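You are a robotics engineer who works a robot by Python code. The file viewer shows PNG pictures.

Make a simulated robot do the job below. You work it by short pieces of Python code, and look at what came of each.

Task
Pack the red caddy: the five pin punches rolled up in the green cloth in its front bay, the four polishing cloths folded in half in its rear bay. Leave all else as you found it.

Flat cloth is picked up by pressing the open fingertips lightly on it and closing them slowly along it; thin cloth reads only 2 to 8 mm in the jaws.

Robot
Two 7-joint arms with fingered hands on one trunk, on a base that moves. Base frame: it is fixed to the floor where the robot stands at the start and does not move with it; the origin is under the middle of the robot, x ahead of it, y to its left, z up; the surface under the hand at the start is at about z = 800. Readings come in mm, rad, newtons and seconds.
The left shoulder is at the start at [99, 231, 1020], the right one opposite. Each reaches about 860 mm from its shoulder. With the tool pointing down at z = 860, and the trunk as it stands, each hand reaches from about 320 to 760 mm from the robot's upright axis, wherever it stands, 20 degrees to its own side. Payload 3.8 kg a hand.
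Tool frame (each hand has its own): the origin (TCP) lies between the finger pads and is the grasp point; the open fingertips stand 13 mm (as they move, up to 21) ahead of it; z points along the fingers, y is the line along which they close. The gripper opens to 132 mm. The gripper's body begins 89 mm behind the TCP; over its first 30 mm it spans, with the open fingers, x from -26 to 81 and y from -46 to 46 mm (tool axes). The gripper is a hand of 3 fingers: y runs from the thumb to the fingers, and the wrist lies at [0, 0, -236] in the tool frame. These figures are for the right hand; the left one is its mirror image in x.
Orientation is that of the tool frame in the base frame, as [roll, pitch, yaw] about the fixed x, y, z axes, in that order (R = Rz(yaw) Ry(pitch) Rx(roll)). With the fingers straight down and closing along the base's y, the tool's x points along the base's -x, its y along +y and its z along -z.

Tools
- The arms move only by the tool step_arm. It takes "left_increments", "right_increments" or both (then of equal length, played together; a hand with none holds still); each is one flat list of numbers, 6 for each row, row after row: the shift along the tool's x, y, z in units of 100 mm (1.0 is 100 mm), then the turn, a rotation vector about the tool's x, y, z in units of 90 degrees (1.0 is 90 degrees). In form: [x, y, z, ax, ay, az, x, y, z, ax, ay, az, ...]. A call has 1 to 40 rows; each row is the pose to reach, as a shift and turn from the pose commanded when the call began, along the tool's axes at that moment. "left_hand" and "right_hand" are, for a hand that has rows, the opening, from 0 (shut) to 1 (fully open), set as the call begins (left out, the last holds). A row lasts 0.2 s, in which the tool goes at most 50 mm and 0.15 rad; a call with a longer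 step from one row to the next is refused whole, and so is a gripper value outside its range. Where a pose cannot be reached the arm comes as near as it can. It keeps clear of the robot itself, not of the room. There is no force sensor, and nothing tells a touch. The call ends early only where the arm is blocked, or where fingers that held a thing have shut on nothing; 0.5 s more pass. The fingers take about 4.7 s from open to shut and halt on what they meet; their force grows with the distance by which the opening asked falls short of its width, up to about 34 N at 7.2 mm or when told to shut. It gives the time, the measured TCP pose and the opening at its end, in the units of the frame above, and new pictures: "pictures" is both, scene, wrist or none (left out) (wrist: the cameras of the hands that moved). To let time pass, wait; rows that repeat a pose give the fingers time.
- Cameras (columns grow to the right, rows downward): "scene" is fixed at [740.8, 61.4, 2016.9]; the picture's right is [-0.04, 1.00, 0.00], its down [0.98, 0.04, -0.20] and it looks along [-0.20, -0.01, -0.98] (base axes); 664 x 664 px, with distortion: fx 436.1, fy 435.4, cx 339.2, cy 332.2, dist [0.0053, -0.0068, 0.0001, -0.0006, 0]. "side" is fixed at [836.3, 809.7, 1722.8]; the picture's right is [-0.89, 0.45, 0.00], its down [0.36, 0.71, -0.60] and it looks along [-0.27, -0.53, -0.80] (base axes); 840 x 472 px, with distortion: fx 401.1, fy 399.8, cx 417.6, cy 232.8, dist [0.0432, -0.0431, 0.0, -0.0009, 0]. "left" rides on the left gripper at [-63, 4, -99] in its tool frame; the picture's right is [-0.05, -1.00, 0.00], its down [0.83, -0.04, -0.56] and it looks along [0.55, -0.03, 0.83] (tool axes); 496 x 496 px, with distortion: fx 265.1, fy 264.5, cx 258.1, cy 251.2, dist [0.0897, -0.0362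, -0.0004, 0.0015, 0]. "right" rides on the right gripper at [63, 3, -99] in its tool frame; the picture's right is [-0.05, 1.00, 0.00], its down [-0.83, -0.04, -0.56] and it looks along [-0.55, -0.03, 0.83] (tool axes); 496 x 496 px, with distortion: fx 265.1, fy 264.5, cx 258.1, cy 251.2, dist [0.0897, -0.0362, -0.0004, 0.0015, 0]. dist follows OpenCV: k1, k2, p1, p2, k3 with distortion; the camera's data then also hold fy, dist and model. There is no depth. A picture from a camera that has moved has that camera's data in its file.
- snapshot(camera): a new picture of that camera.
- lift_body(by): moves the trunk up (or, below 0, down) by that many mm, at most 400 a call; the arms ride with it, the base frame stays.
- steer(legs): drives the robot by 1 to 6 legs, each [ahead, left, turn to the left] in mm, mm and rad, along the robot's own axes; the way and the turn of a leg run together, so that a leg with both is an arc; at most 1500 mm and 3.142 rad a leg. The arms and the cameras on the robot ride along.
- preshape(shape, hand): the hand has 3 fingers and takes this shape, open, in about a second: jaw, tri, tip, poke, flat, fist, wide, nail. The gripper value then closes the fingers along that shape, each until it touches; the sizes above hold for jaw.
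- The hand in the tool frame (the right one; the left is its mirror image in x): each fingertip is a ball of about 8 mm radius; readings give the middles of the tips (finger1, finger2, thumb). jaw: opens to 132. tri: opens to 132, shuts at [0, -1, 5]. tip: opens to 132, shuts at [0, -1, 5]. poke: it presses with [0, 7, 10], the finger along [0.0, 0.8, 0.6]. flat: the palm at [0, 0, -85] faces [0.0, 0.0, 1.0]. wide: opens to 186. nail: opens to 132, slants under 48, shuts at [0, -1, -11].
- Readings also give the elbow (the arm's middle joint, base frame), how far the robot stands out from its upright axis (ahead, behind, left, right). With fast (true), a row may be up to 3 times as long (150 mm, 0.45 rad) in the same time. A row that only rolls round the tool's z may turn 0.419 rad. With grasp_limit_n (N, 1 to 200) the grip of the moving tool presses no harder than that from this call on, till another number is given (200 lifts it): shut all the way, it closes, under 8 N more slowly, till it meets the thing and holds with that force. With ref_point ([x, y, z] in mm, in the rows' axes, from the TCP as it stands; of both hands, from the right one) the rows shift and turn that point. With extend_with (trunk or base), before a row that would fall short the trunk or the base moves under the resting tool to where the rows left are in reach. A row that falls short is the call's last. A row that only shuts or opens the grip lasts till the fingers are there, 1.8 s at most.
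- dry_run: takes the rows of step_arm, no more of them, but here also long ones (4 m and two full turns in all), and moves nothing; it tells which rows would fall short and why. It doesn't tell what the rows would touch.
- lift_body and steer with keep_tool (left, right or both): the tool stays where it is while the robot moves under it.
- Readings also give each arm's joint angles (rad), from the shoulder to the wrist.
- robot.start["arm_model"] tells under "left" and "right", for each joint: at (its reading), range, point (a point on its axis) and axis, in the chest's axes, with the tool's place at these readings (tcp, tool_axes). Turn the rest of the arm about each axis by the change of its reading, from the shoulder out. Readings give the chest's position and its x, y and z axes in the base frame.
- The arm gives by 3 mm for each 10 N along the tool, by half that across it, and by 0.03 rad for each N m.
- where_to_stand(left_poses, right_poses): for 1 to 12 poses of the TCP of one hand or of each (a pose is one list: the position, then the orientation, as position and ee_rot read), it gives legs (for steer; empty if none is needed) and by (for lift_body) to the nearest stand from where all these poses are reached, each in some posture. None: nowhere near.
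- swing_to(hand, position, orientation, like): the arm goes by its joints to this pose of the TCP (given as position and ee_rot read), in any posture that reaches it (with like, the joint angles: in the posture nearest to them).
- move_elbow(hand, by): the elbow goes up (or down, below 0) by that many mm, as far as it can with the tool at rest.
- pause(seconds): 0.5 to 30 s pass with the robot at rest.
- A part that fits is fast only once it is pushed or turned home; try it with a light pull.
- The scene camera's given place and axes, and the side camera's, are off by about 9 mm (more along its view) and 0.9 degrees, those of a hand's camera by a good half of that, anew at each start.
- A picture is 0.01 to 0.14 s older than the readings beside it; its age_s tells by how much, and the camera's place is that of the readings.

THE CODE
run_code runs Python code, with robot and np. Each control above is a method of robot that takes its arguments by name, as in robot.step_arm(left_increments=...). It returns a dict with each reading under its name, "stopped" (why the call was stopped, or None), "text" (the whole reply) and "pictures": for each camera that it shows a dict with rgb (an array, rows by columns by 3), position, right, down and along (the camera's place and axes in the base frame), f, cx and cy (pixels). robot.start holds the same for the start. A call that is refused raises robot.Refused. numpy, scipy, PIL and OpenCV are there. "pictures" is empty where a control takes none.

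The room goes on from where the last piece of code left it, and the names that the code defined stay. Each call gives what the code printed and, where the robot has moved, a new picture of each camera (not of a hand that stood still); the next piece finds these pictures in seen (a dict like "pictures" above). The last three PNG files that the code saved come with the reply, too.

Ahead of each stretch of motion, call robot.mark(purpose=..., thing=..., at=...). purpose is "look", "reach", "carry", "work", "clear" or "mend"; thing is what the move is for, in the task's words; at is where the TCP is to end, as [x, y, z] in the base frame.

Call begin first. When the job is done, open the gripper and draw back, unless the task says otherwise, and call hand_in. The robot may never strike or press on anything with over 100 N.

Request:
begin()

```text
The code runs in /workdir/runs/start0.
time: 0.0
left_position: [456.4, 315.0, 1006.0]
left_ee_rot: [-3.138, -0.002, 3.133]
left_width: 131.8
left_shape: jaw
left_fingertips: [[-11.8, 73.9, 4.7], [12.2, 74.3, 4.7], [-0.1, -74.9, 4.4]]
left_joint angles: [2.677, 1.625, -1.609, 1.81, -1.093, 1.852, -0.799]
left_elbow: [237.1, 495.1, 1146.1]
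right_position: [428.8, -109.4, 983.5]
right_ee_rot: [-3.14, 0.007, 3.133]
right_width: 131.8
right_shape: jaw
right_fingertips: [[12.2, 73.6, 5.3], [-12.4, 73.8, 5.5], [0.2, -74.5, 4.1]]
right_joint angles: [2.529, 1.159, -1.337, 1.923, 2.094, -1.719, -0.195]
right_elbow: [343.2, -390.0, 1161.1]
trunk travel left (down, up): [-302.0, 179.0]
robot x, y, heading: [-3.5, -0.3, 0.0]
stands out: [540.0, 290.0, 570.0, 450.0]
chest position: [54.7, 0.1, 1003.9]
chest axes: [[0.8446, 0.0, -0.5355], [0.0, 1.0, 0.0], [0.5355, 0.0, 0.8446]]
at 0 s; pictures: scene, right, left, side
```

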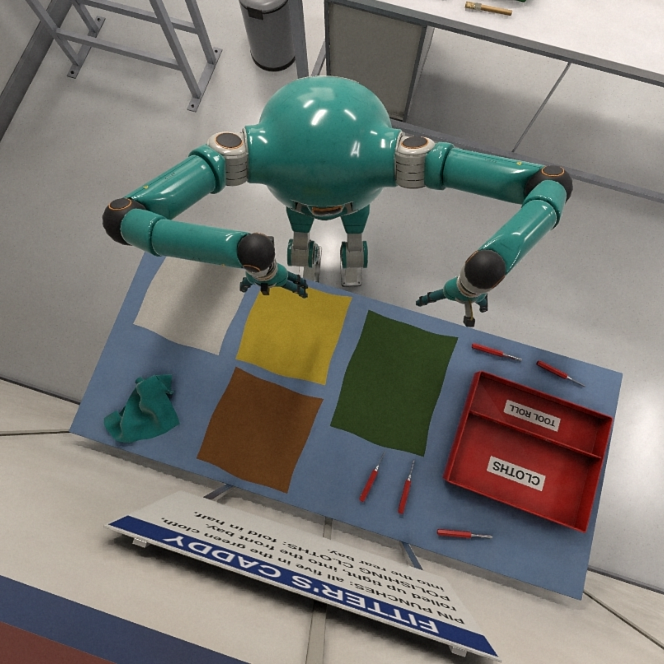

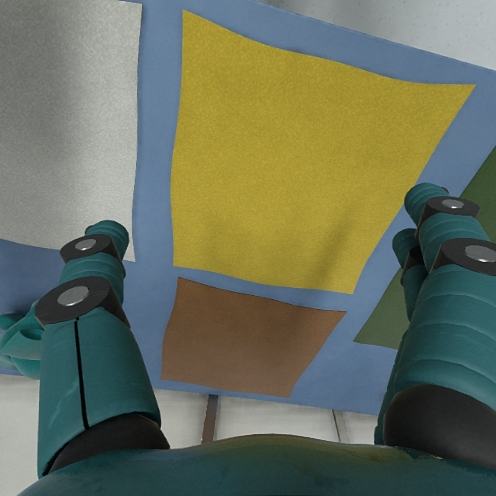

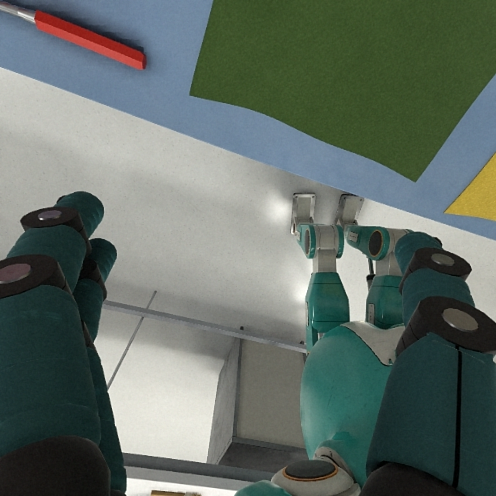

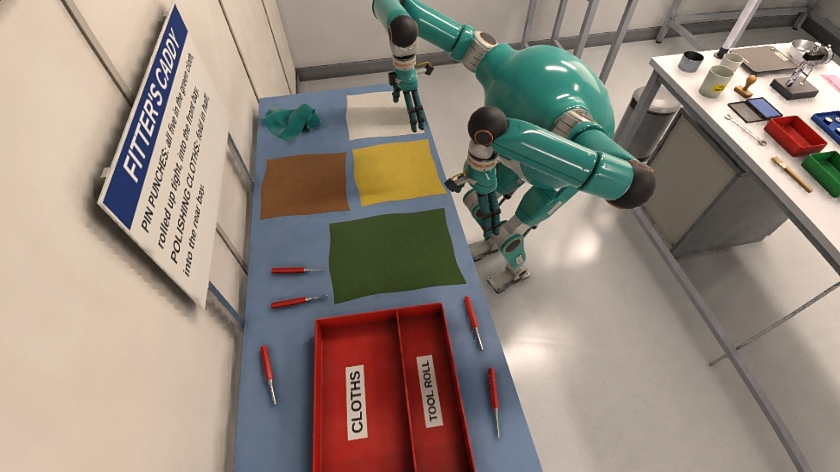

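```python
import cv2, numpy as np
from PIL import Image
from scipy.spatial.transform import Rotation as Rot
S=robot.start
print(S.keys())
for k,v in S['pictures'].items():
    print(k,{a:(b if a!='rgb' else b.shape) for a,b in v.items()})
print(S['arm_model'])
def save(img,name,scale=1,crop=None):
    im=Image.fromarray(img)
    if crop: im=im.crop(crop)
    if scale!=1: im=im.resize((int(im.width*scale),int(im.height*scale)),Image.LANCZOS)
    im.save(name)
P0=S['pictures']
save(P0['scene']['rgb'],'a.png',3,(60,230,360,530))
save(P0['scene']['rgb'],'b.png',3,(320,290,640,610))
save(P0['side']['rgb'],'c.png',2.5,(80,0,560,472))
```

```text
dict_keys(['stopped', 'text', 'time', 'left_position', 'left_ee_rot', 'left_width', 'left_shape', 'left_fingertips', 'left_joint angles', 'left_elbow', 'right_position', 'right_ee_rot', 'right_width', 'right_shape', 'right_fingertips', 'right_joint angles', 'right_elbow', 'trunk travel left (down, up)', 'robot x, y, heading', 'stands out', 'chest position', 'chest axes', 'pictures', 'arm_model'])
scene {'position': array([ 740.8,   61.4, 2016.9]), 'right': array([-0.0357,  0.9994,  0.    ]), 'down': array([ 0.9796,  0.035 , -0.1981]), 'along': array([-0.198 , -0.0071, -0.9802]), 'f': 436.1, 'cx': 339.2, 'cy': 332.2, 'fy': 435.4, 'dist': array([ 0.0053, -0.0068,  0.0001, -0.0006,  0.    ]), 'model': 'radial', 'age_s': 0.104, 'rgb': (664, 664, 3)}
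right {'position': array([ 366.1, -105. , 1081.8]), 'right': array([ 0.0594,  0.9983, -0.0018]), 'down': array([ 0.8258, -0.0481,  0.5619]), 'along': array([ 0.5608, -0.0349, -0.8271]), 'f': 265.1, 'cx': 258.1, 'cy': 251.2, 'fy': 264.5, 'dist': array([ 0.0897, -0.0362, -0.0004,  0.0015,  0.    ]), 'model': 'radial', 'age_s': 0.023, 'rgb': (496, 496, 3)}
left {'position': array([ 519.5,  318.9, 1104.7]), 'right': array([ 0.0448, -0.999 ,  0.0037]), 'down': array([-0.8303, -0.0352,  0.5563]), 'along': array([-0.5555, -0.0281, -0.831 ]), 'f': 265.1, 'cx': 258.1, 'cy': 251.2, 'fy': 264.5, 'dist': array([ 0.0897, -0.0362, -0.0004,  0.0015,  0.    ]), 'model': 'radial', 'age_s': 0.029, 'rgb': (496, 496, 3)}
side {'position': array([ 836.3,  809.7, 1722.8]), 'right': array([-0.8908,  0.4545,  0.    ]), 'down': array([ 0.3648,  0.715 , -0.5963]), 'along': array([-0.271 , -0.5312, -0.8027]), 'f': 401.1, 'cx': 417.6, 'cy': 232.8, 'fy': 399.8, 'dist': array([ 0.0432, -0.0431,  0.    , -0.0009,  0.    ]), 'model': 'radial', 'age_s': 0.046, 'rgb': (472, 840, 3)}
{'left': {'at': [2.67803, 1.62543, -1.60919, 1.81078, -1.09327, 1.85197, -0.79954], 'range': [[-1.15192, 2.96706], [-0.40143, 2.56563], [-2.56563, 2.56563], [0.03491, 2.51327], [-2.86234, 2.86234], [-2.00713, 2.00713], [-3.00197, 3.00197]], 'point': [[20.0, 173.9, 0.0], [29.1, 231.5, 36.9], [39.6, 314.9, 84.7], [78.0, 495.3, 218.1], [125.2, 452.5, 294.8], [212.0, 316.1, 416.6], [241.3, 315.9, 370.0]], 'axis': [[0.0, -0.9553, -0.2955], [-0.8944, -0.1322, 0.4272], [-0.1086, -0.8625, -0.4942], [0.8771, 0.1508, -0.456], [-0.4286, 0.6741, -0.6015], [0.5955, 0.7115, 0.373], [-0.5338, 0.0034, 0.8456]], 'slides': [False, False, False, False, False, False, False], 'tcp': [338.1, 315.2, 216.7], 'tool_axes': [[-0.8456, 0.008, -0.5338],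 [0.0086, 1.0, 0.0014], [0.5338, -0.0034, -0.8456]]}, 'right': {'at': [2.52933, 1.15907, -1.33605, 1.92248, 2.09422, -1.71915, -0.19565], 'range': [[-1.15192, 2.96706], [-0.40143, 2.56563], [-2.56563, 2.56563], [0.03491, 2.51327], [-2.86234, 2.86234], [-2.00713, 2.00713], [-3.00197, 3.00197]], 'point': [[20.0, -173.9, 0.0], [31.7, -232.0, 35.4], [68.0, -286.7, 106.5], [159.6, -389.9, 287.4], [181.0, -304.9, 335.1], [199.1, -108.9, 381.9], [228.8, -109.0, 335.7]], 'axis': [[0.0, -0.9553, 0.2955], [0.8183, -0.1699, -0.5491], [0.3754, -0.5655, 0.7343], [-0.8971, -0.0225, 0.4413], [0.0894, 0.9688, 0.2312], [0.8231, -0.2026, 0.5305], [0.5414, -0.0018, -0.8408]], 'slides': [False, False, False, False, False, False, False], 'tcp': [327.0, -109.3, 183.2], 'tool_axes': [[-0.8407, 0.0083, -0.5414], [0.008, 1.0, 0.003], [0.5414, -0.0018, -0.8408]]}}
at 0 s; pictures: a.png, b.png, c.png
```

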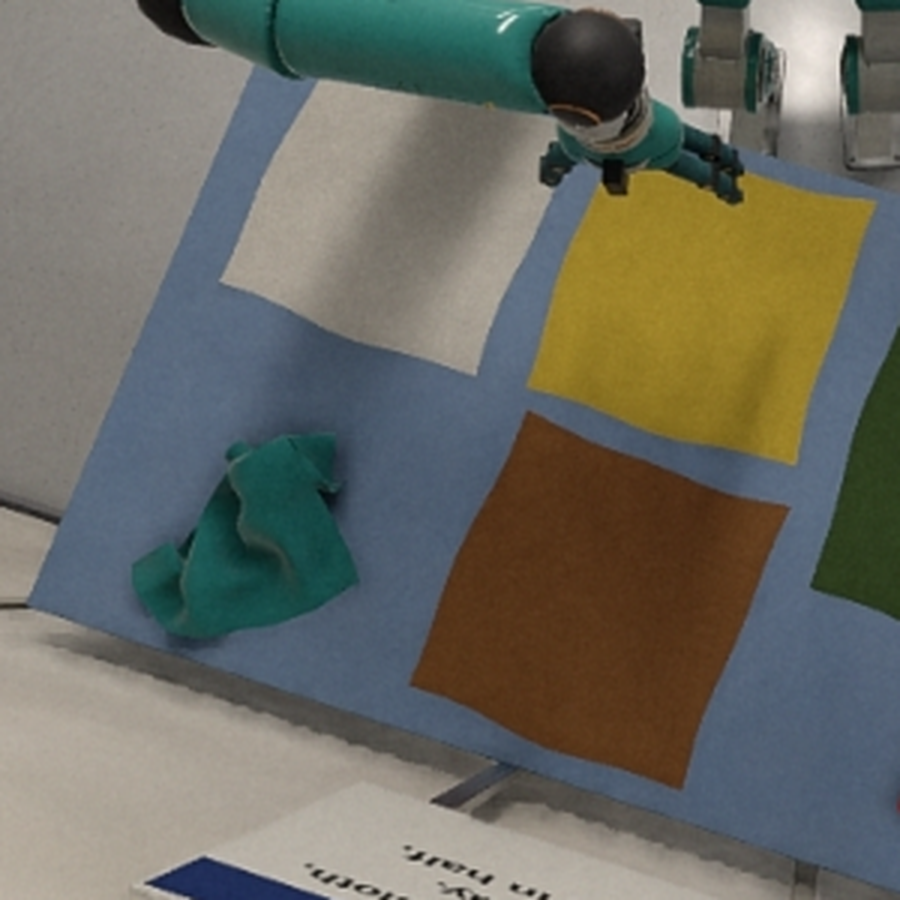

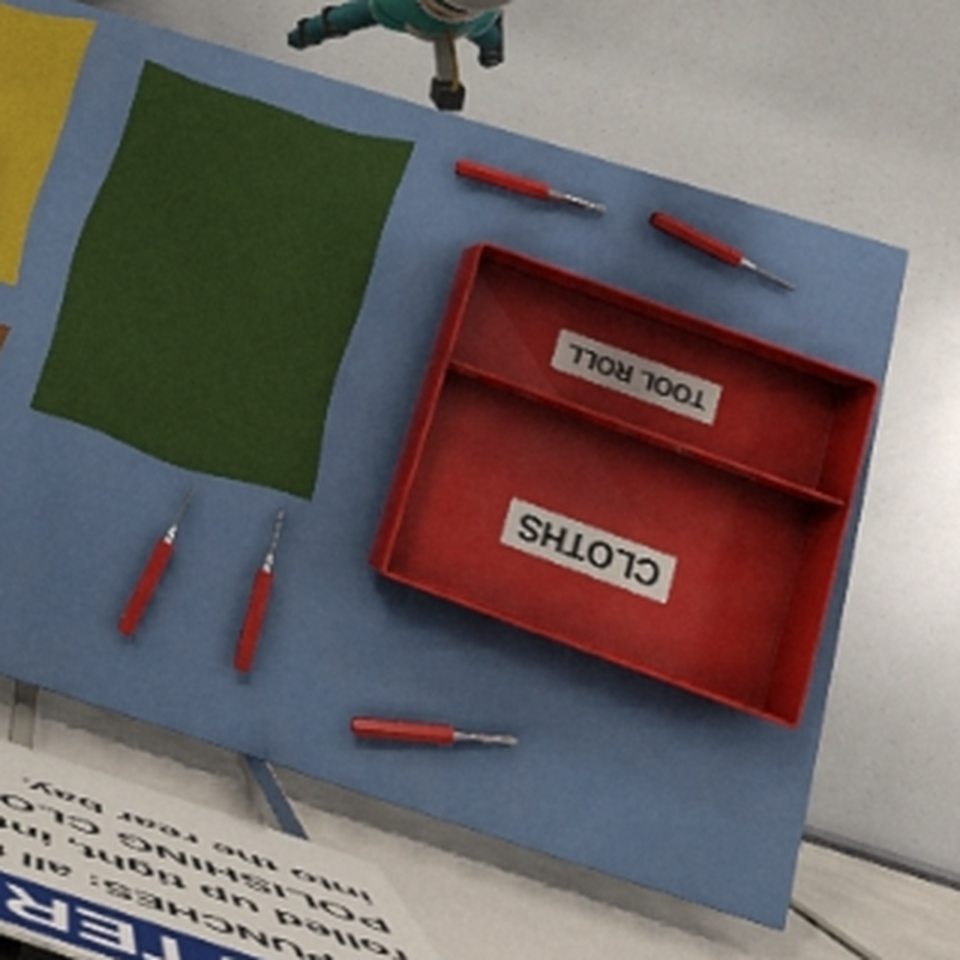

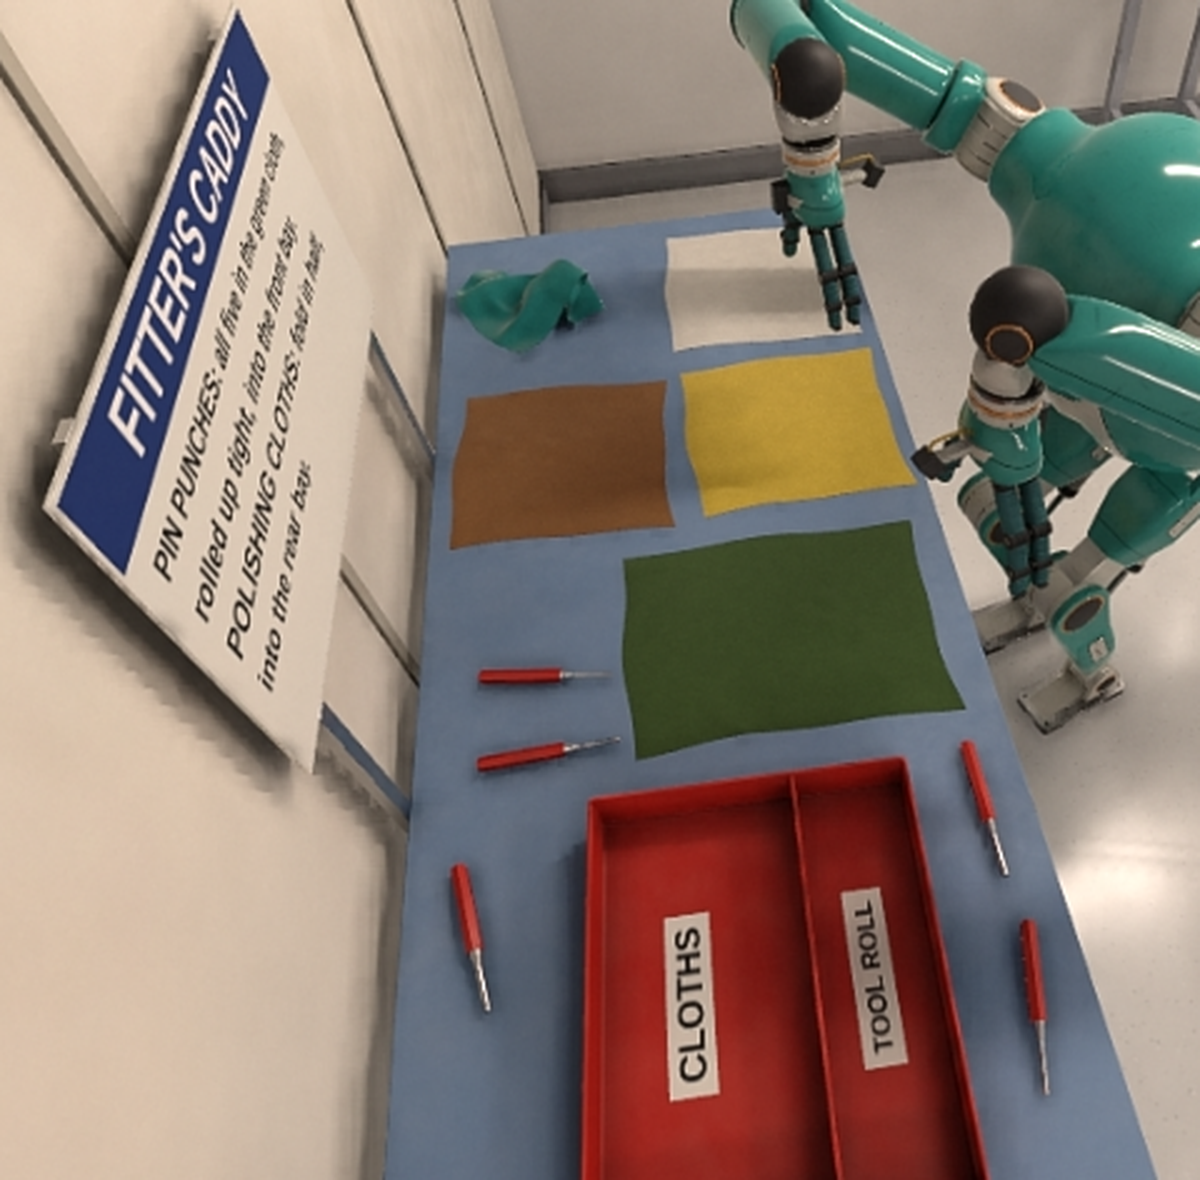

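```python
def Kd(c):
    return np.array([[c['f'],0,c['cx']],[0,c.get('fy',c['f']),c['cy']],[0,0,1.]]),np.array(c['dist'],float)
def Rc(c):
    M=np.array([c['right'],c['down'],c['along']],float)
    u,s,vt=np.linalg.svd(M); return u@vt
def ray(c,uv):
    K,d=Kd(c)
    p=cv2.undistortPoints(np.array(uv,float).reshape(-1,1,2),K,d).reshape(-1,2)
    v=np.c_[p,np.ones(len(p))]@Rc(c)
    return v/np.linalg.norm(v,axis=1)[:,None]
def onz(c,uv,z):
    v=ray(c,uv); o=np.array(c['position'],float)
    r=o+v*((z-o[2])/v[:,2])[:,None]
    return r[0] if len(r)==1 else r
def proj(c,X):
    K,d=Kd(c); X=np.array(X,float).reshape(-1,3)
    Xc=(X-np.array(c['position']))@Rc(c).T
    x=Xc[:,0]/Xc[:,2]; y=Xc[:,1]/Xc[:,2]; r2=x*x+y*y
    f=1+d[0]*r2+d[1]*r2*r2+d[4]*r2**3
    xd=x*f+2*d[2]*x*y+d[3]*(r2+2*x*x); yd=y*f+d[2]*(r2+2*y*y)+2*d[3]*x*y
    p=np.c_[K[0,0]*xd+K[0,2],K[1,1]*yd+K[1,2]]
    p[(Xc[:,2]<1)|(r2>2.6)]=-1000
    return p
def tri(*obs):
    A=np.zeros((3,3));b=np.zeros(3)
    for c,uv in obs:
        v=ray(c,uv)[0];M=np.eye(3)-np.outer(v,v);A+=M;b+=M@np.array(c['position'])
    X=np.linalg.solve(A,b)
    res=[np.linalg.norm(np.cross(X-np.array(c['position']),ray(c,uv)[0])) for c,uv in obs]
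    return X.round(1),np.round(res,1)
sc,sd,cr,cl=P0['scene'],P0['side'],P0['right'],P0['left']
def A_(x,y): return (60+(x+.5)/3-.5,230+(y+.5)/3-.5)
def B_(x,y): return (320+(x+.5)/3-.5,290+(y+.5)/3-.5)
def C_(x,y): return (80+(x+.5)/2.5-.5,(y+.5)/2.5-.5)
pts={
'ye_nl':dict(scene=A_(876,202),side=C_(916,484),right=(476,85),left=(444,213)),
'ye_fl':dict(scene=A_(797,465),side=C_(704,517),right=(353,293)),
'ye_fr':dict(scene=A_(527,386),side=C_(681,373),right=(174,265)),
'ye_nr':dict(side=C_(870,348),right=(183,10)),
'br_nr':dict(scene=A_(527,410),side=C_(667,380),right=(178,277)),
'br_nl':dict(scene=A_(790,507),side=C_(675,526),right=(346,311)),
'br_fl':dict(scene=A_(683,790),side=C_(450,549),right=(290,397)),
'br_fr':dict(scene=A_(411,684),side=C_(468,397),right=(162,379)),
'wh_fl':dict(scene=A_(476,376),side=C_(673,352),right=(135,261)),
'wh_fr':dict(scene=A_(220,282),side=C_(667,238)),
'gr_nr':dict(scene=B_(146,59),side=C_(910,520),left=(416,182)),
'gr_nl':dict(scene=B_(414,142),side=C_(966,709),left=(190,95)),
'gr_fl':dict(scene=B_(312,499),side=C_(636,760)),
'gr_fr':dict(scene=B_(31,407),side=C_(624,560),right=(354,341)),
'tb_fr':dict(scene=A_(28,606),side=C_(448,246)),
'cad_nr':dict(scene=B_(477,243),side=C_(906,758)),
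'cad_fr':dict(scene=B_(372,566),side=C_(588,800)),
'p1':dict(scene=B_(457,168),side=C_(967,742),left=(145,62)),
}
for k,o in pts.items():
    print(k,*tri(*[(P0[c],uv) for c,uv in o.items()]),{c:onz(P0[c],uv,800)[:2].round(0).tolist() for c,uv in o.items()})
```

```text
ye_nl [384.5  88.1 795.7] [ 4.8 15.  10.6  6.5] {'scene': [390.0, 85.0], 'side': [377.0, 103.0], 'right': [394.0, 82.0], 'left': [382.0, 84.0]}
ye_fl [638.6  19.9 791.2] [ 6.  11.6  6.4] {'scene': [645.0, 19.0], 'side': [631.0, 34.0], 'right': [637.0, 13.0]}
ye_fr [ 571.  -231.1  795.5] [10.9 13.8  4.1] {'scene': [580.0, -236.0], 'side': [561.0, -218.0], 'right': [573.0, -229.0]}
ye_nr [ 317.6 -156.7  795.9] [12.3 12.3] {'side': [309.0, -147.0], 'right': [329.0, -162.0]}
br_nr [ 592.9 -230.1  793.5] [11.1 14.6  4.5] {'scene': [603.0, -235.0], 'side': [583.0, -213.0], 'right': [593.0, -229.0]}
br_nl [676.2  15.1 789.9] [ 7.4 13.2  7. ] {'scene': [684.0, 15.0], 'side': [667.0, 31.0], 'right': [673.0, 8.0]}
br_fl [925.7 -70.6 789.2] [10.4 12.3  4.1] {'scene': [935.0, -69.0], 'side': [913.0, -54.0], 'right': [910.0, -75.0]}
br_fr [ 841.2 -316.   792.6] [12.8 14.   1.7] {'scene': [853.0, -318.0], 'side': [828.0, -300.0], 'right': [832.0, -311.0]}
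wh_fl [ 563.4 -281.1  791.9] [10.2 13.6  4.5] {'scene': [573.0, -285.0], 'side': [555.0, -262.0], 'right': [563.0, -277.0]}
wh_fr [ 472.3 -545.5  776.8] [14.1 14.1] {'scene': [491.0, -536.0], 'side': [467.0, -511.0]}
gr_nr [415.7 135.7 791.7] [ 6.8 11.6  7.8] {'scene': [425.0, 134.0], 'side': [412.0, 151.0], 'left': [419.0, 132.0]}
gr_nl [489.  392.8 780.8] [4.4 9.7 7.5] {'scene': [497.0, 389.0], 'side': [487.0, 404.0], 'left': [496.0, 383.0]}
gr_fl [820.9 295.1 788.3] [7.1 7.1] {'scene': [827.0, 292.0], 'side': [814.0, 303.0]}
gr_fr [748.3  36.7 789.9] [ 7.2 12.9  7.3] {'scene': [755.0, 37.0], 'side': [738.0, 53.0], 'right': [743.0, 28.0]}
tb_fr [ 782.8 -682.3  775.8] [15.5 15.5] {'scene': [797.0, -671.0], 'side': [769.0, -640.0]}
cad_nr [587.6 437.9 833.5] [7.6 7.6] {'scene': [591.0, 446.0], 'side': [570.0, 425.0]}
cad_fr [874.3 338.1 831.6] [4.7 4.7] {'scene': [883.0, 345.0], 'side': [871.0, 322.0]}
p1 [513.3 430.6 789.8] [ 5.7 11.2  7.9] {'scene': [520.0, 430.0], 'side': [506.0, 437.0], 'left': [518.0, 421.0]}
at 0 s; pictures: none, as the robot has not moved
```

```python
import time
# average several snapshots for less grain
def avg(cam,n=4):
    L=[robot.snapshot(camera=cam)['pictures'][cam] for i in range(n)]
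    c=dict(L[-1]); c['rgb']=np.mean([l['rgb'].astype(float) for l in L],0).round().astype(np.uint8); return c
t=time.time()
P1={k:avg(k,3) for k in ['scene','side','left','right']}
print(time.time()-t)
def tiles(items,name,half=12,scale=8,cols=6):
    T=[]
    for lab,c,uv in items:
        M=np.array([[scale,0,-(uv[0]-half)*scale],[0,scale,-(uv[1]-half)*scale]],float)
        t=cv2.warpAffine(c['rgb'],M,(2*half*scale,2*half*scale),flags=cv2.INTER_CUBIC)
        m=half*scale
        cv2.circle(t,(m,m),3,(255,0,255),1); cv2.putText(t,lab,(2,12),0,0.45,(255,255,255),1)
        T.append(t)
    while len(T)%cols: T.append(np.zeros_like(T[0]))
    Image.fromarray(np.vstack([np.hstack(T[i:i+cols]) for i in range(0,len(T),cols)])).save(name)
it=[(k+' '+c,P1[c],uv) for k,o in pts.items() for c,uv in o.items()]
tiles(it,'a.png',half=10,scale=8,cols=8)
```

```text
8.094830751419067
at 0 s; pictures: a.png
```

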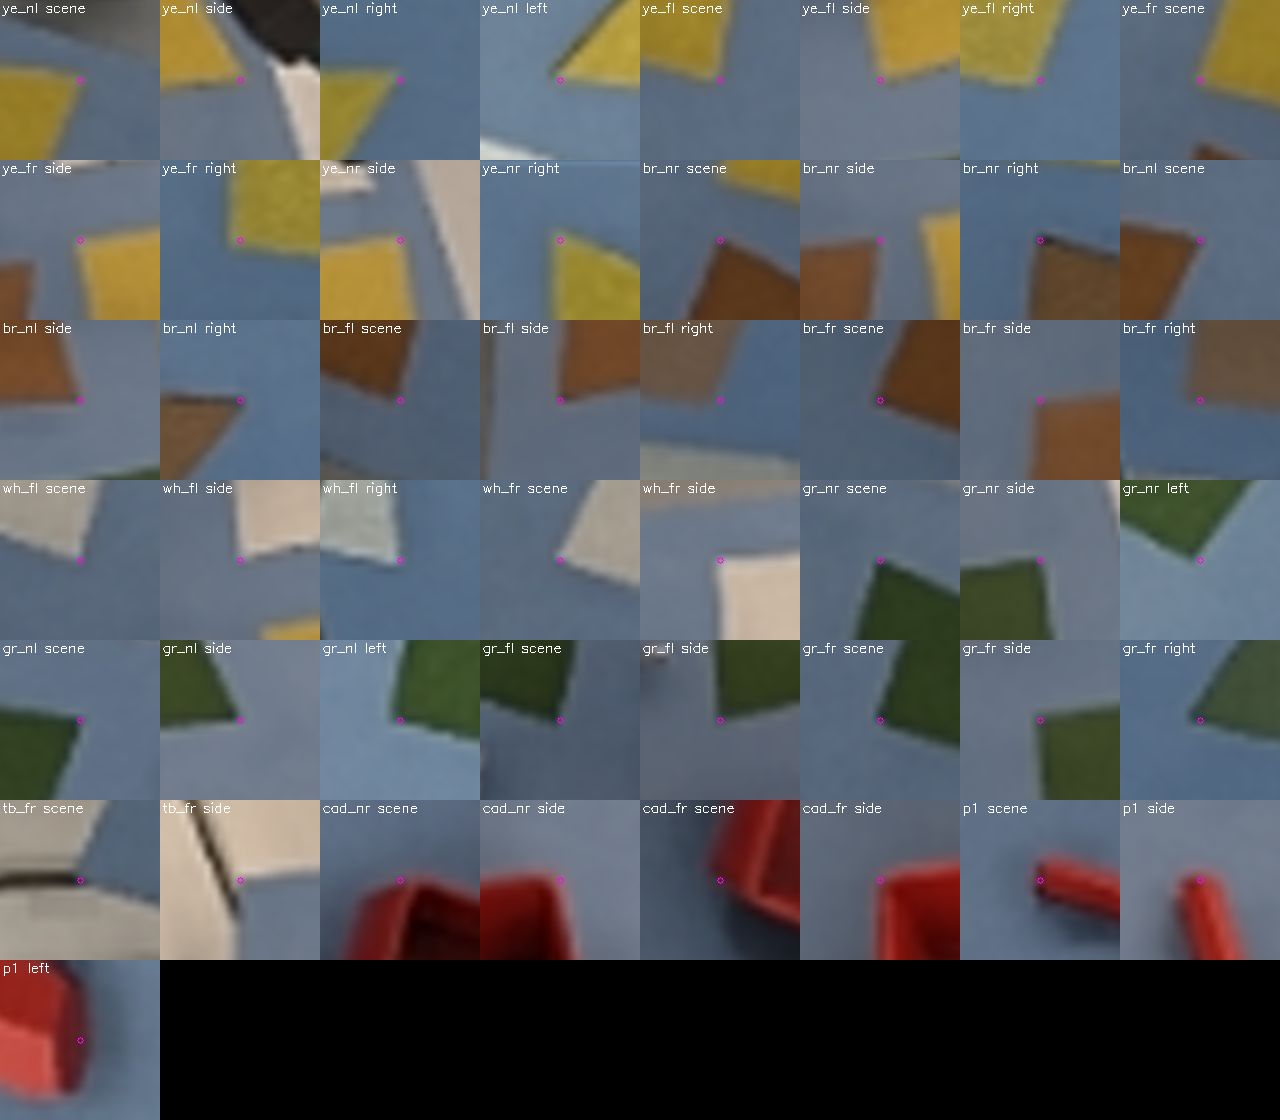

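```python
def Rm(rpy): return Rot.from_euler('xyz',rpy).as_matrix()
def tips(st,h):
    return np.array(st[h+'_position'])+np.array(st[h+'_fingertips'])@Rm(st[h+'_ee_rot']).T
def tiletips(P,st,name,specs):
    T=[]
    for cam,h,idx,half,scale in specs:
        c=P[cam]; X=tips(st,h); uvs=proj(c,X); uv=uvs[idx].mean(0)
        M=np.array([[scale,0,-(uv[0]-half)*scale],[0,scale,-(uv[1]-half)*scale]],float)
        t=cv2.warpAffine(c['rgb'],M,(2*half*scale,2*half*scale),flags=cv2.INTER_CUBIC)
        t=np.clip(255*(t/255.)**0.7,0,255).astype(np.uint8)
        for i in idx:
            dep=(X[i]-c['position'])@c['along']; q=(uvs[i]-uv+half)*scale
            cv2.circle(t,(int(q[0]),int(q[1])),int(8*c['f']/dep*scale),(255,0,255),1)
        cv2.putText(t,f'{cam} {h} {uvs[idx].round(1).tolist()}',(2,12),0,0.4,(255,255,0),1)
        T.append(t)
    while len(T)%3: T.append(np.zeros_like(T[0]))
    Image.fromarray(np.vstack([np.hstack(T[i:i+3]) for i in range(0,len(T),3)])).save(name)
tiletips(P1,S,'a.png',[('right','right',[0,1],50,4),('right','right',[2],50,4),('left','left',[0,1],50,4),('left','left',[2],50,4),
 ('side','right',[0,1],20,10),('side','right',[2],20,10),('side','left',[0,1],20,10),('scene','right',[0,1],20,10),('scene','right',[2],20,10),('scene','left',[0,1],20,10),('scene','left',[2],20,10)])
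```

```text
at 0 s; pictures: a.png
```

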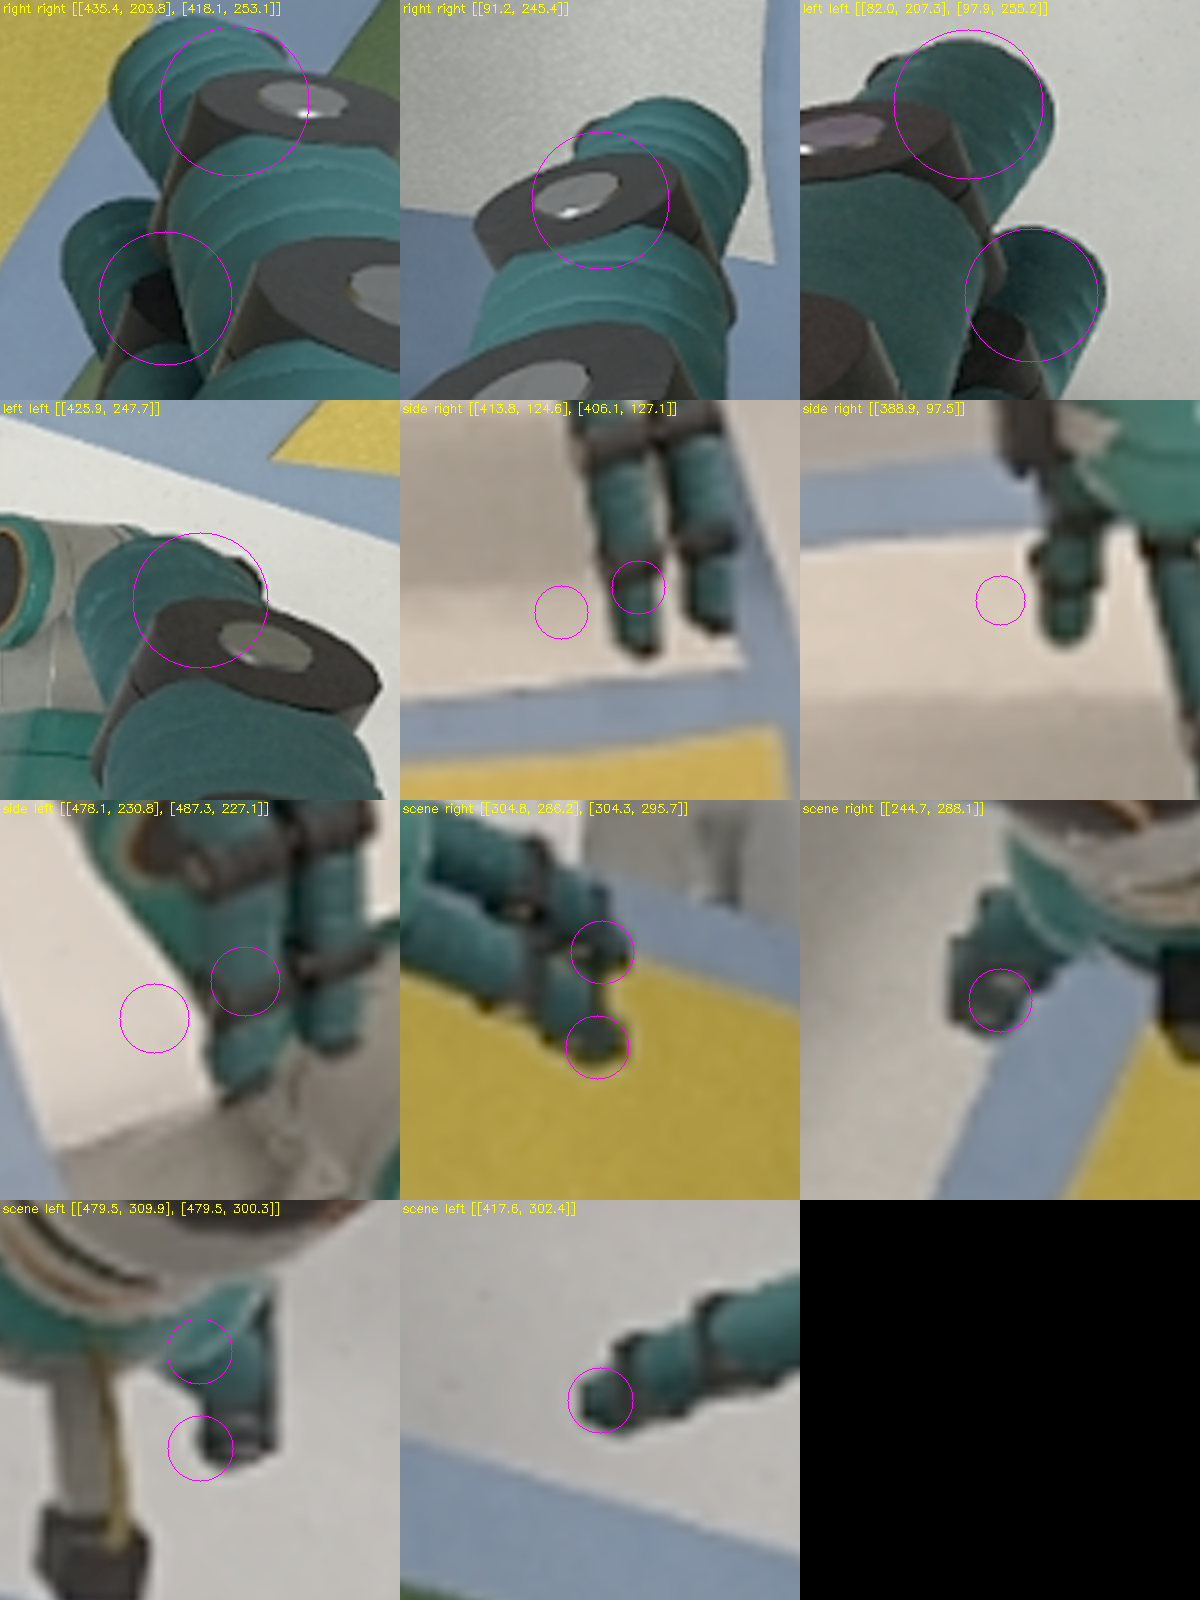

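```python
from scipy.optimize import least_squares
def corr(c,p):
    # p: shift (3, camera axes, mm), turn (3, camera axes, rad)
    R=Rc(c); d=dict(c); d['position']=np.array(c['position'])+R.T@p[:3]
    R2=Rot.from_rotvec(p[3:]).as_matrix().T@R
    d['right'],d['down'],d['along']=R2; return d
flat={k:dict(v) for k,v in pts.items() if k[:2] in('ye','br','wh','gr','tb')}
adj={('ye_nl','scene'):(0,-.8),('ye_nl','right'):(0,-.5),('ye_fr','right'):(-1.2,.5),('br_nr','right'):(0,-.3),('br_fr','right'):(-1.2,0),('ye_nr','right'):(-.6,-.8),('gr_nl','left'):(-1.2,0),('gr_fr','right'):(-1.4,-.3),('gr_nr','left'):(-.3,0),('ye_nl','left'):(-.6,0),('ye_fl','right'):(-.3,.7),('wh_fl','right'):(0,.3),('ye_nr','side'):(.5,-.6),('br_fl','right'):(-.3,.3),('gr_fr','side'):(-.4,-1),('wh_fr','side'):(-.5,0),('ye_fl','scene'):(-.2,0),('br_fr','scene'):(-.6,0),('ye_fr','side'):(-.3,0),('gr_nr','side'):(.2,-.2),('gr_nl','scene'):(.4,0),('gr_fr','scene'):(-.3,0)}
for (k,c),d in adj.items(): flat[k][c]=tuple(np.array(flat[k][c])+d)
tr,tl=tips(S,'right'),tips(S,'left')
known=[('side',tr[0],(413.8+7.6,124.6+2.3)),('side',tr[1],(406.1+7.7,127.1+2.2)),('side',tr[2],(388.9+6.5,97.5+2.2)),
       ('side',tl[0],(478.1+8.6,230.8+5)),('side',tl[1],(487.3+8.5,227.1+4.3)),
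       ('scene',tr[0],(304.8,286.2-.3)),('scene',tr[1],(304.3-.3,295.7-.7)),('scene',tr[2],(244.7-1,288.1+.3)),('scene',tl[0],(479.5+3,309.9-1)),('scene',tl[2],(417.6+1.2,302.4))]
names=list(flat); cams=['scene','side','left','right']
def resid(x):
    C={c:corr(P1[c],x[6*i:6*i+6]) for i,c in enumerate(cams)}; h=x[24]; r=[]
    for i,c in enumerate(cams):
        s=1 if i<2 else .6
        r+=list(x[6*i:6*i+3]/(6*s))+list(x[6*i+3:6*i+6]/(0.01*s))
    r.append((h-801)/10)
    for j,k in enumerate(names):
        X=[x[25+2*j],x[26+2*j],h]
        for c,uv in flat[k].items(): r+=list((proj(C[c],X)[0]-uv)/0.5)
    for c,X,uv in known: r+=list((proj(C[c],X)[0]-uv)/1.5)
    return np.array(r)
x0=np.r_[np.zeros(24),800,np.concatenate([tri(*[(P1[c],uv) for c,uv in flat[k].items()])[0][:2] for k in names])]
sol=least_squares(resid,x0,x_scale='jac')
x=sol.x; cov=np.linalg.inv(sol.jac.T@sol.jac)
np.set_printoptions(suppress=True,linewidth=160)
CP={c:x[6*i:6*i+6] for i,c in enumerate(cams)}
for c in cams: print(c,CP[c][:3].round(1),np.degrees(CP[c][3:]).round(2))
print('h',x[24],np.sqrt(cov[24,24]),'rms',np.sqrt(np.mean(sol.fun**2)))
W={k:np.array([x[25+2*j],x[26+2*j]]) for j,k in enumerate(names)}
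for k in W: print(k,W[k].round(1))
C1={c:corr(P1[c],CP[c]) for c in cams}
for nm,uv in [('nl',B_(908,251)),('fl',B_(784,930)),('fr',A_(28,606))]: print(nm,onz(C1['scene'],uv,x[24]-1))
```

```text
scene [-2.3 -0.1  9.6] [-0.01  0.    0.56]
side [-5.7 -6.6  4.9] [ 0.03 -0.73  0.06]
left [-0.5 -3.4 -2.4] [ 0.25  0.2  -0.51]
right [-4.3  0.7 -9.7] [-0.2   0.25 -0.22]
h 798.3859300637864 2.397056449354359 rms 0.5828468066443415
ye_nl [389.4  84.6]
ye_fl [644.2  15.3]
ye_fr [ 577.7 -238.2]
ye_nr [ 323.5 -167.7]
br_nr [ 598.5 -235.7]
br_nl [681.2  10.6]
br_fl [930.  -74.8]
br_fr [ 847.  -322.7]
wh_fl [ 568.5 -286.5]
wh_fr [ 485.5 -535.7]
gr_nr [425.9 132.1]
gr_nl [500.  385.8]
gr_fl [827.3 285.1]
gr_fr [753.1  30.1]
tb_fr [ 788.3 -671.7]
nl [590.82564789 838.78683227 797.38593006]
fl [1166.32379275  677.02589489  797.38593006]
fr [ 788.20995741 -672.73769403  797.38593006]
at 0 s; pictures: none, as the robot has not moved
```

```python
TH=-np.arctan2(1166.3-788.2,677+672.7); print(np.degrees(TH))
RT=Rot.from_euler('z',TH).as_matrix()   # table axes (U away, V left) -> base
def T2B(p): return np.array(p,float)@RT.T
def B2T(p): return np.array(p,float)@RT
ZT=798.
def ortho(c,u0,u1,v0,v1,z=ZT,s=1.0,grid=50,name=None,gamma=1.0,marks=()):
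    # picture as the robot sees it: U up, V to the left
    nu,nv=int((u1-u0)*s),int((v1-v0)*s)
    V,U=np.meshgrid(v1-(np.arange(nv)+.5)/s,u1-(np.arange(nu)+.5)/s)
    X=T2B(np.c_[U.ravel(),V.ravel(),np.full(U.size,z)])
    p=proj(c,X).astype(np.float32).reshape(nu,nv,2)
    im=cv2.remap(c['rgb'],p[...,0],p[...,1],cv2.INTER_CUBIC)
    if gamma!=1: im=np.clip(255*(im/255.)**gamma,0,255).astype(np.uint8)
    if grid:
        ov=im.copy()
        for u in range(int(np.ceil(u0/grid))*grid,int(u1)+1,grid):
            y=int((u1-u)*s); cv2.line(ov,(0,y),(nv,y),(255,255,255),1)
        for v in range(int(np.ceil(v0/grid))*grid,int(v1)+1,grid):
            xx=int((v1-v)*s); cv2.line(ov,(xx,0),(xx,nu),(255,255,255),1)
        im=cv2.addWeighted(im,.8,ov,.2,0)
        for u in range(int(np.ceil(u0/grid))*grid,int(u1)+1,grid): cv2.putText(im,str(u),(0,int((u1-u)*s)-2),0,.4,(255,255,0),1)
        for v in range(int(np.ceil(v0/grid))*grid,int(v1)+1,grid): cv2.putText(im,str(v),(int((v1-v)*s)+1,10),0,.4,(255,255,0),1)
    for m in marks: cv2.circle(im,(int((v1-m[1])*s),int((u1-m[0])*s)),4,(255,0,255),1)
    if name: Image.fromarray(im).save(name)
    return im
ortho(C1['scene'],300,1000,-480,1020,s=1.0,name='a.png',gamma=.8)
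ortho(C1['side'],300,1000,-480,1020,s=1.0,name='b.png',gamma=.8)
for k in W: print(k,B2T(np.r_[W[k],0])[:2].round(1))
```

```text
-15.649489281572993
ye_nl [352.2 186.5]
ye_fl [616.2 188.5]
ye_fr [620.5 -73.6]
ye_nr [356.8 -74.2]
br_nr [639.9 -65.6]
br_nl [653.1 193.9]
br_fl [915.7 178.9]
br_fr [902.7 -82.3]
wh_fl [ 624.7 -122.6]
wh_fr [ 612.  -384.9]
gr_nr [374.5 242.1]
gr_nl [377.4 506.4]
gr_fl [719.7 497.7]
gr_fr [717.  232.2]
tb_fr [ 940.3 -434.1]
at 0 s; pictures: a.png, b.png
```

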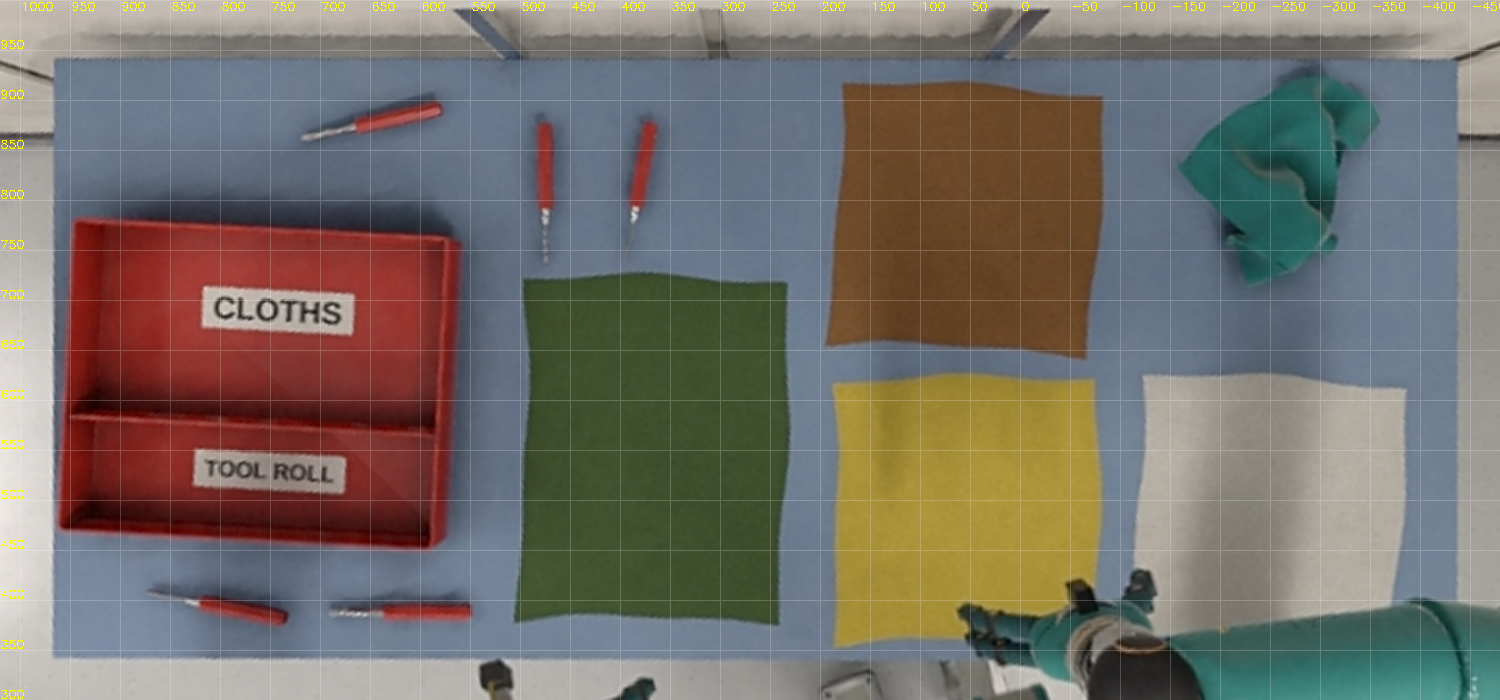

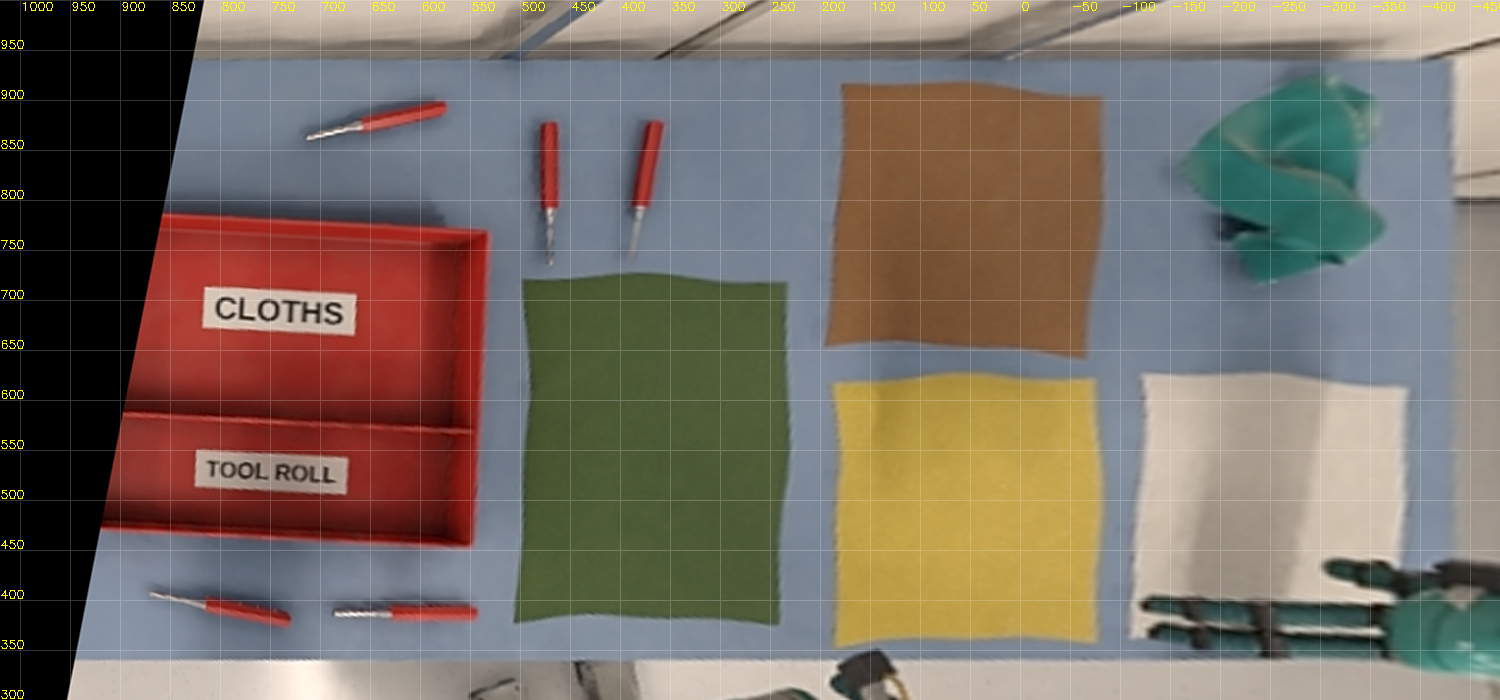

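```python
sc,sd=C1['scene'],C1['side']
def show(lab,*obs):
    X,r=tri(*obs); print(lab,B2T(X).round(1),r)
show('rim nr',(sc,B_(483,245)),(sd,C_(904,758)))
show('rim fr',(sc,B_(385,572)),(sd,C_(589,801)))
show('div r',(sc,B_(447,366)),(sd,C_(793,776)))
show('sign top R',(sc,(104,526)),(sd,C_(236,5)))
show('sign top L',(sc,(502,660)),(sd,C_(45,508)))
show('sign bot R',(sc,(173,492)),(sd,C_(374,315)))
show('sign bot L',(sc,(429,574)),(sd,C_(313,772)))
a=ortho(sc,420,820,520,1000,z=845,s=2,gamma=.7)
b=ortho(sd,420,820,520,1000,z=845,s=2,gamma=.7)
Image.fromarray(np.hstack([a,b])).save('a.png')
a=ortho(sc,340,440,520,900,z=805,s=3,grid=20,gamma=.8);b=ortho(sd,340,440,520,900,z=805,s=3,grid=20,gamma=.8)
c_=ortho(sc,720,920,340,720,z=805,s=3,grid=20,gamma=.8);d_=ortho(sd,720,920,340,720,z=805,s=3,grid=20,gamma=.8)
Image.fromarray(np.vstack([a,b,c_,d_])).save('b.png')
save(P1['left']['rgb'],'c.png',5,(0,0,200,120))
```

```text
rim nr [462.4 575.4 851.6] [1.5 1.5]
rim fr [757.7 560.7 852.7] [0.1 0.1]
div r [571.6 571.1 846.9] [3.8 3.8]
sign top R [ 943.5  -32.7 1317.2] [1.9 1.9]
sign top L [ 942.9  568.9 1320.4] [0.2 0.2]
sign bot R [960.3 -60.6 959.7] [1. 1.]
sign bot L [957.7 542.1 959.5] [2.3 2.3]
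at 0 s; pictures: a.png, b.png, c.png
```

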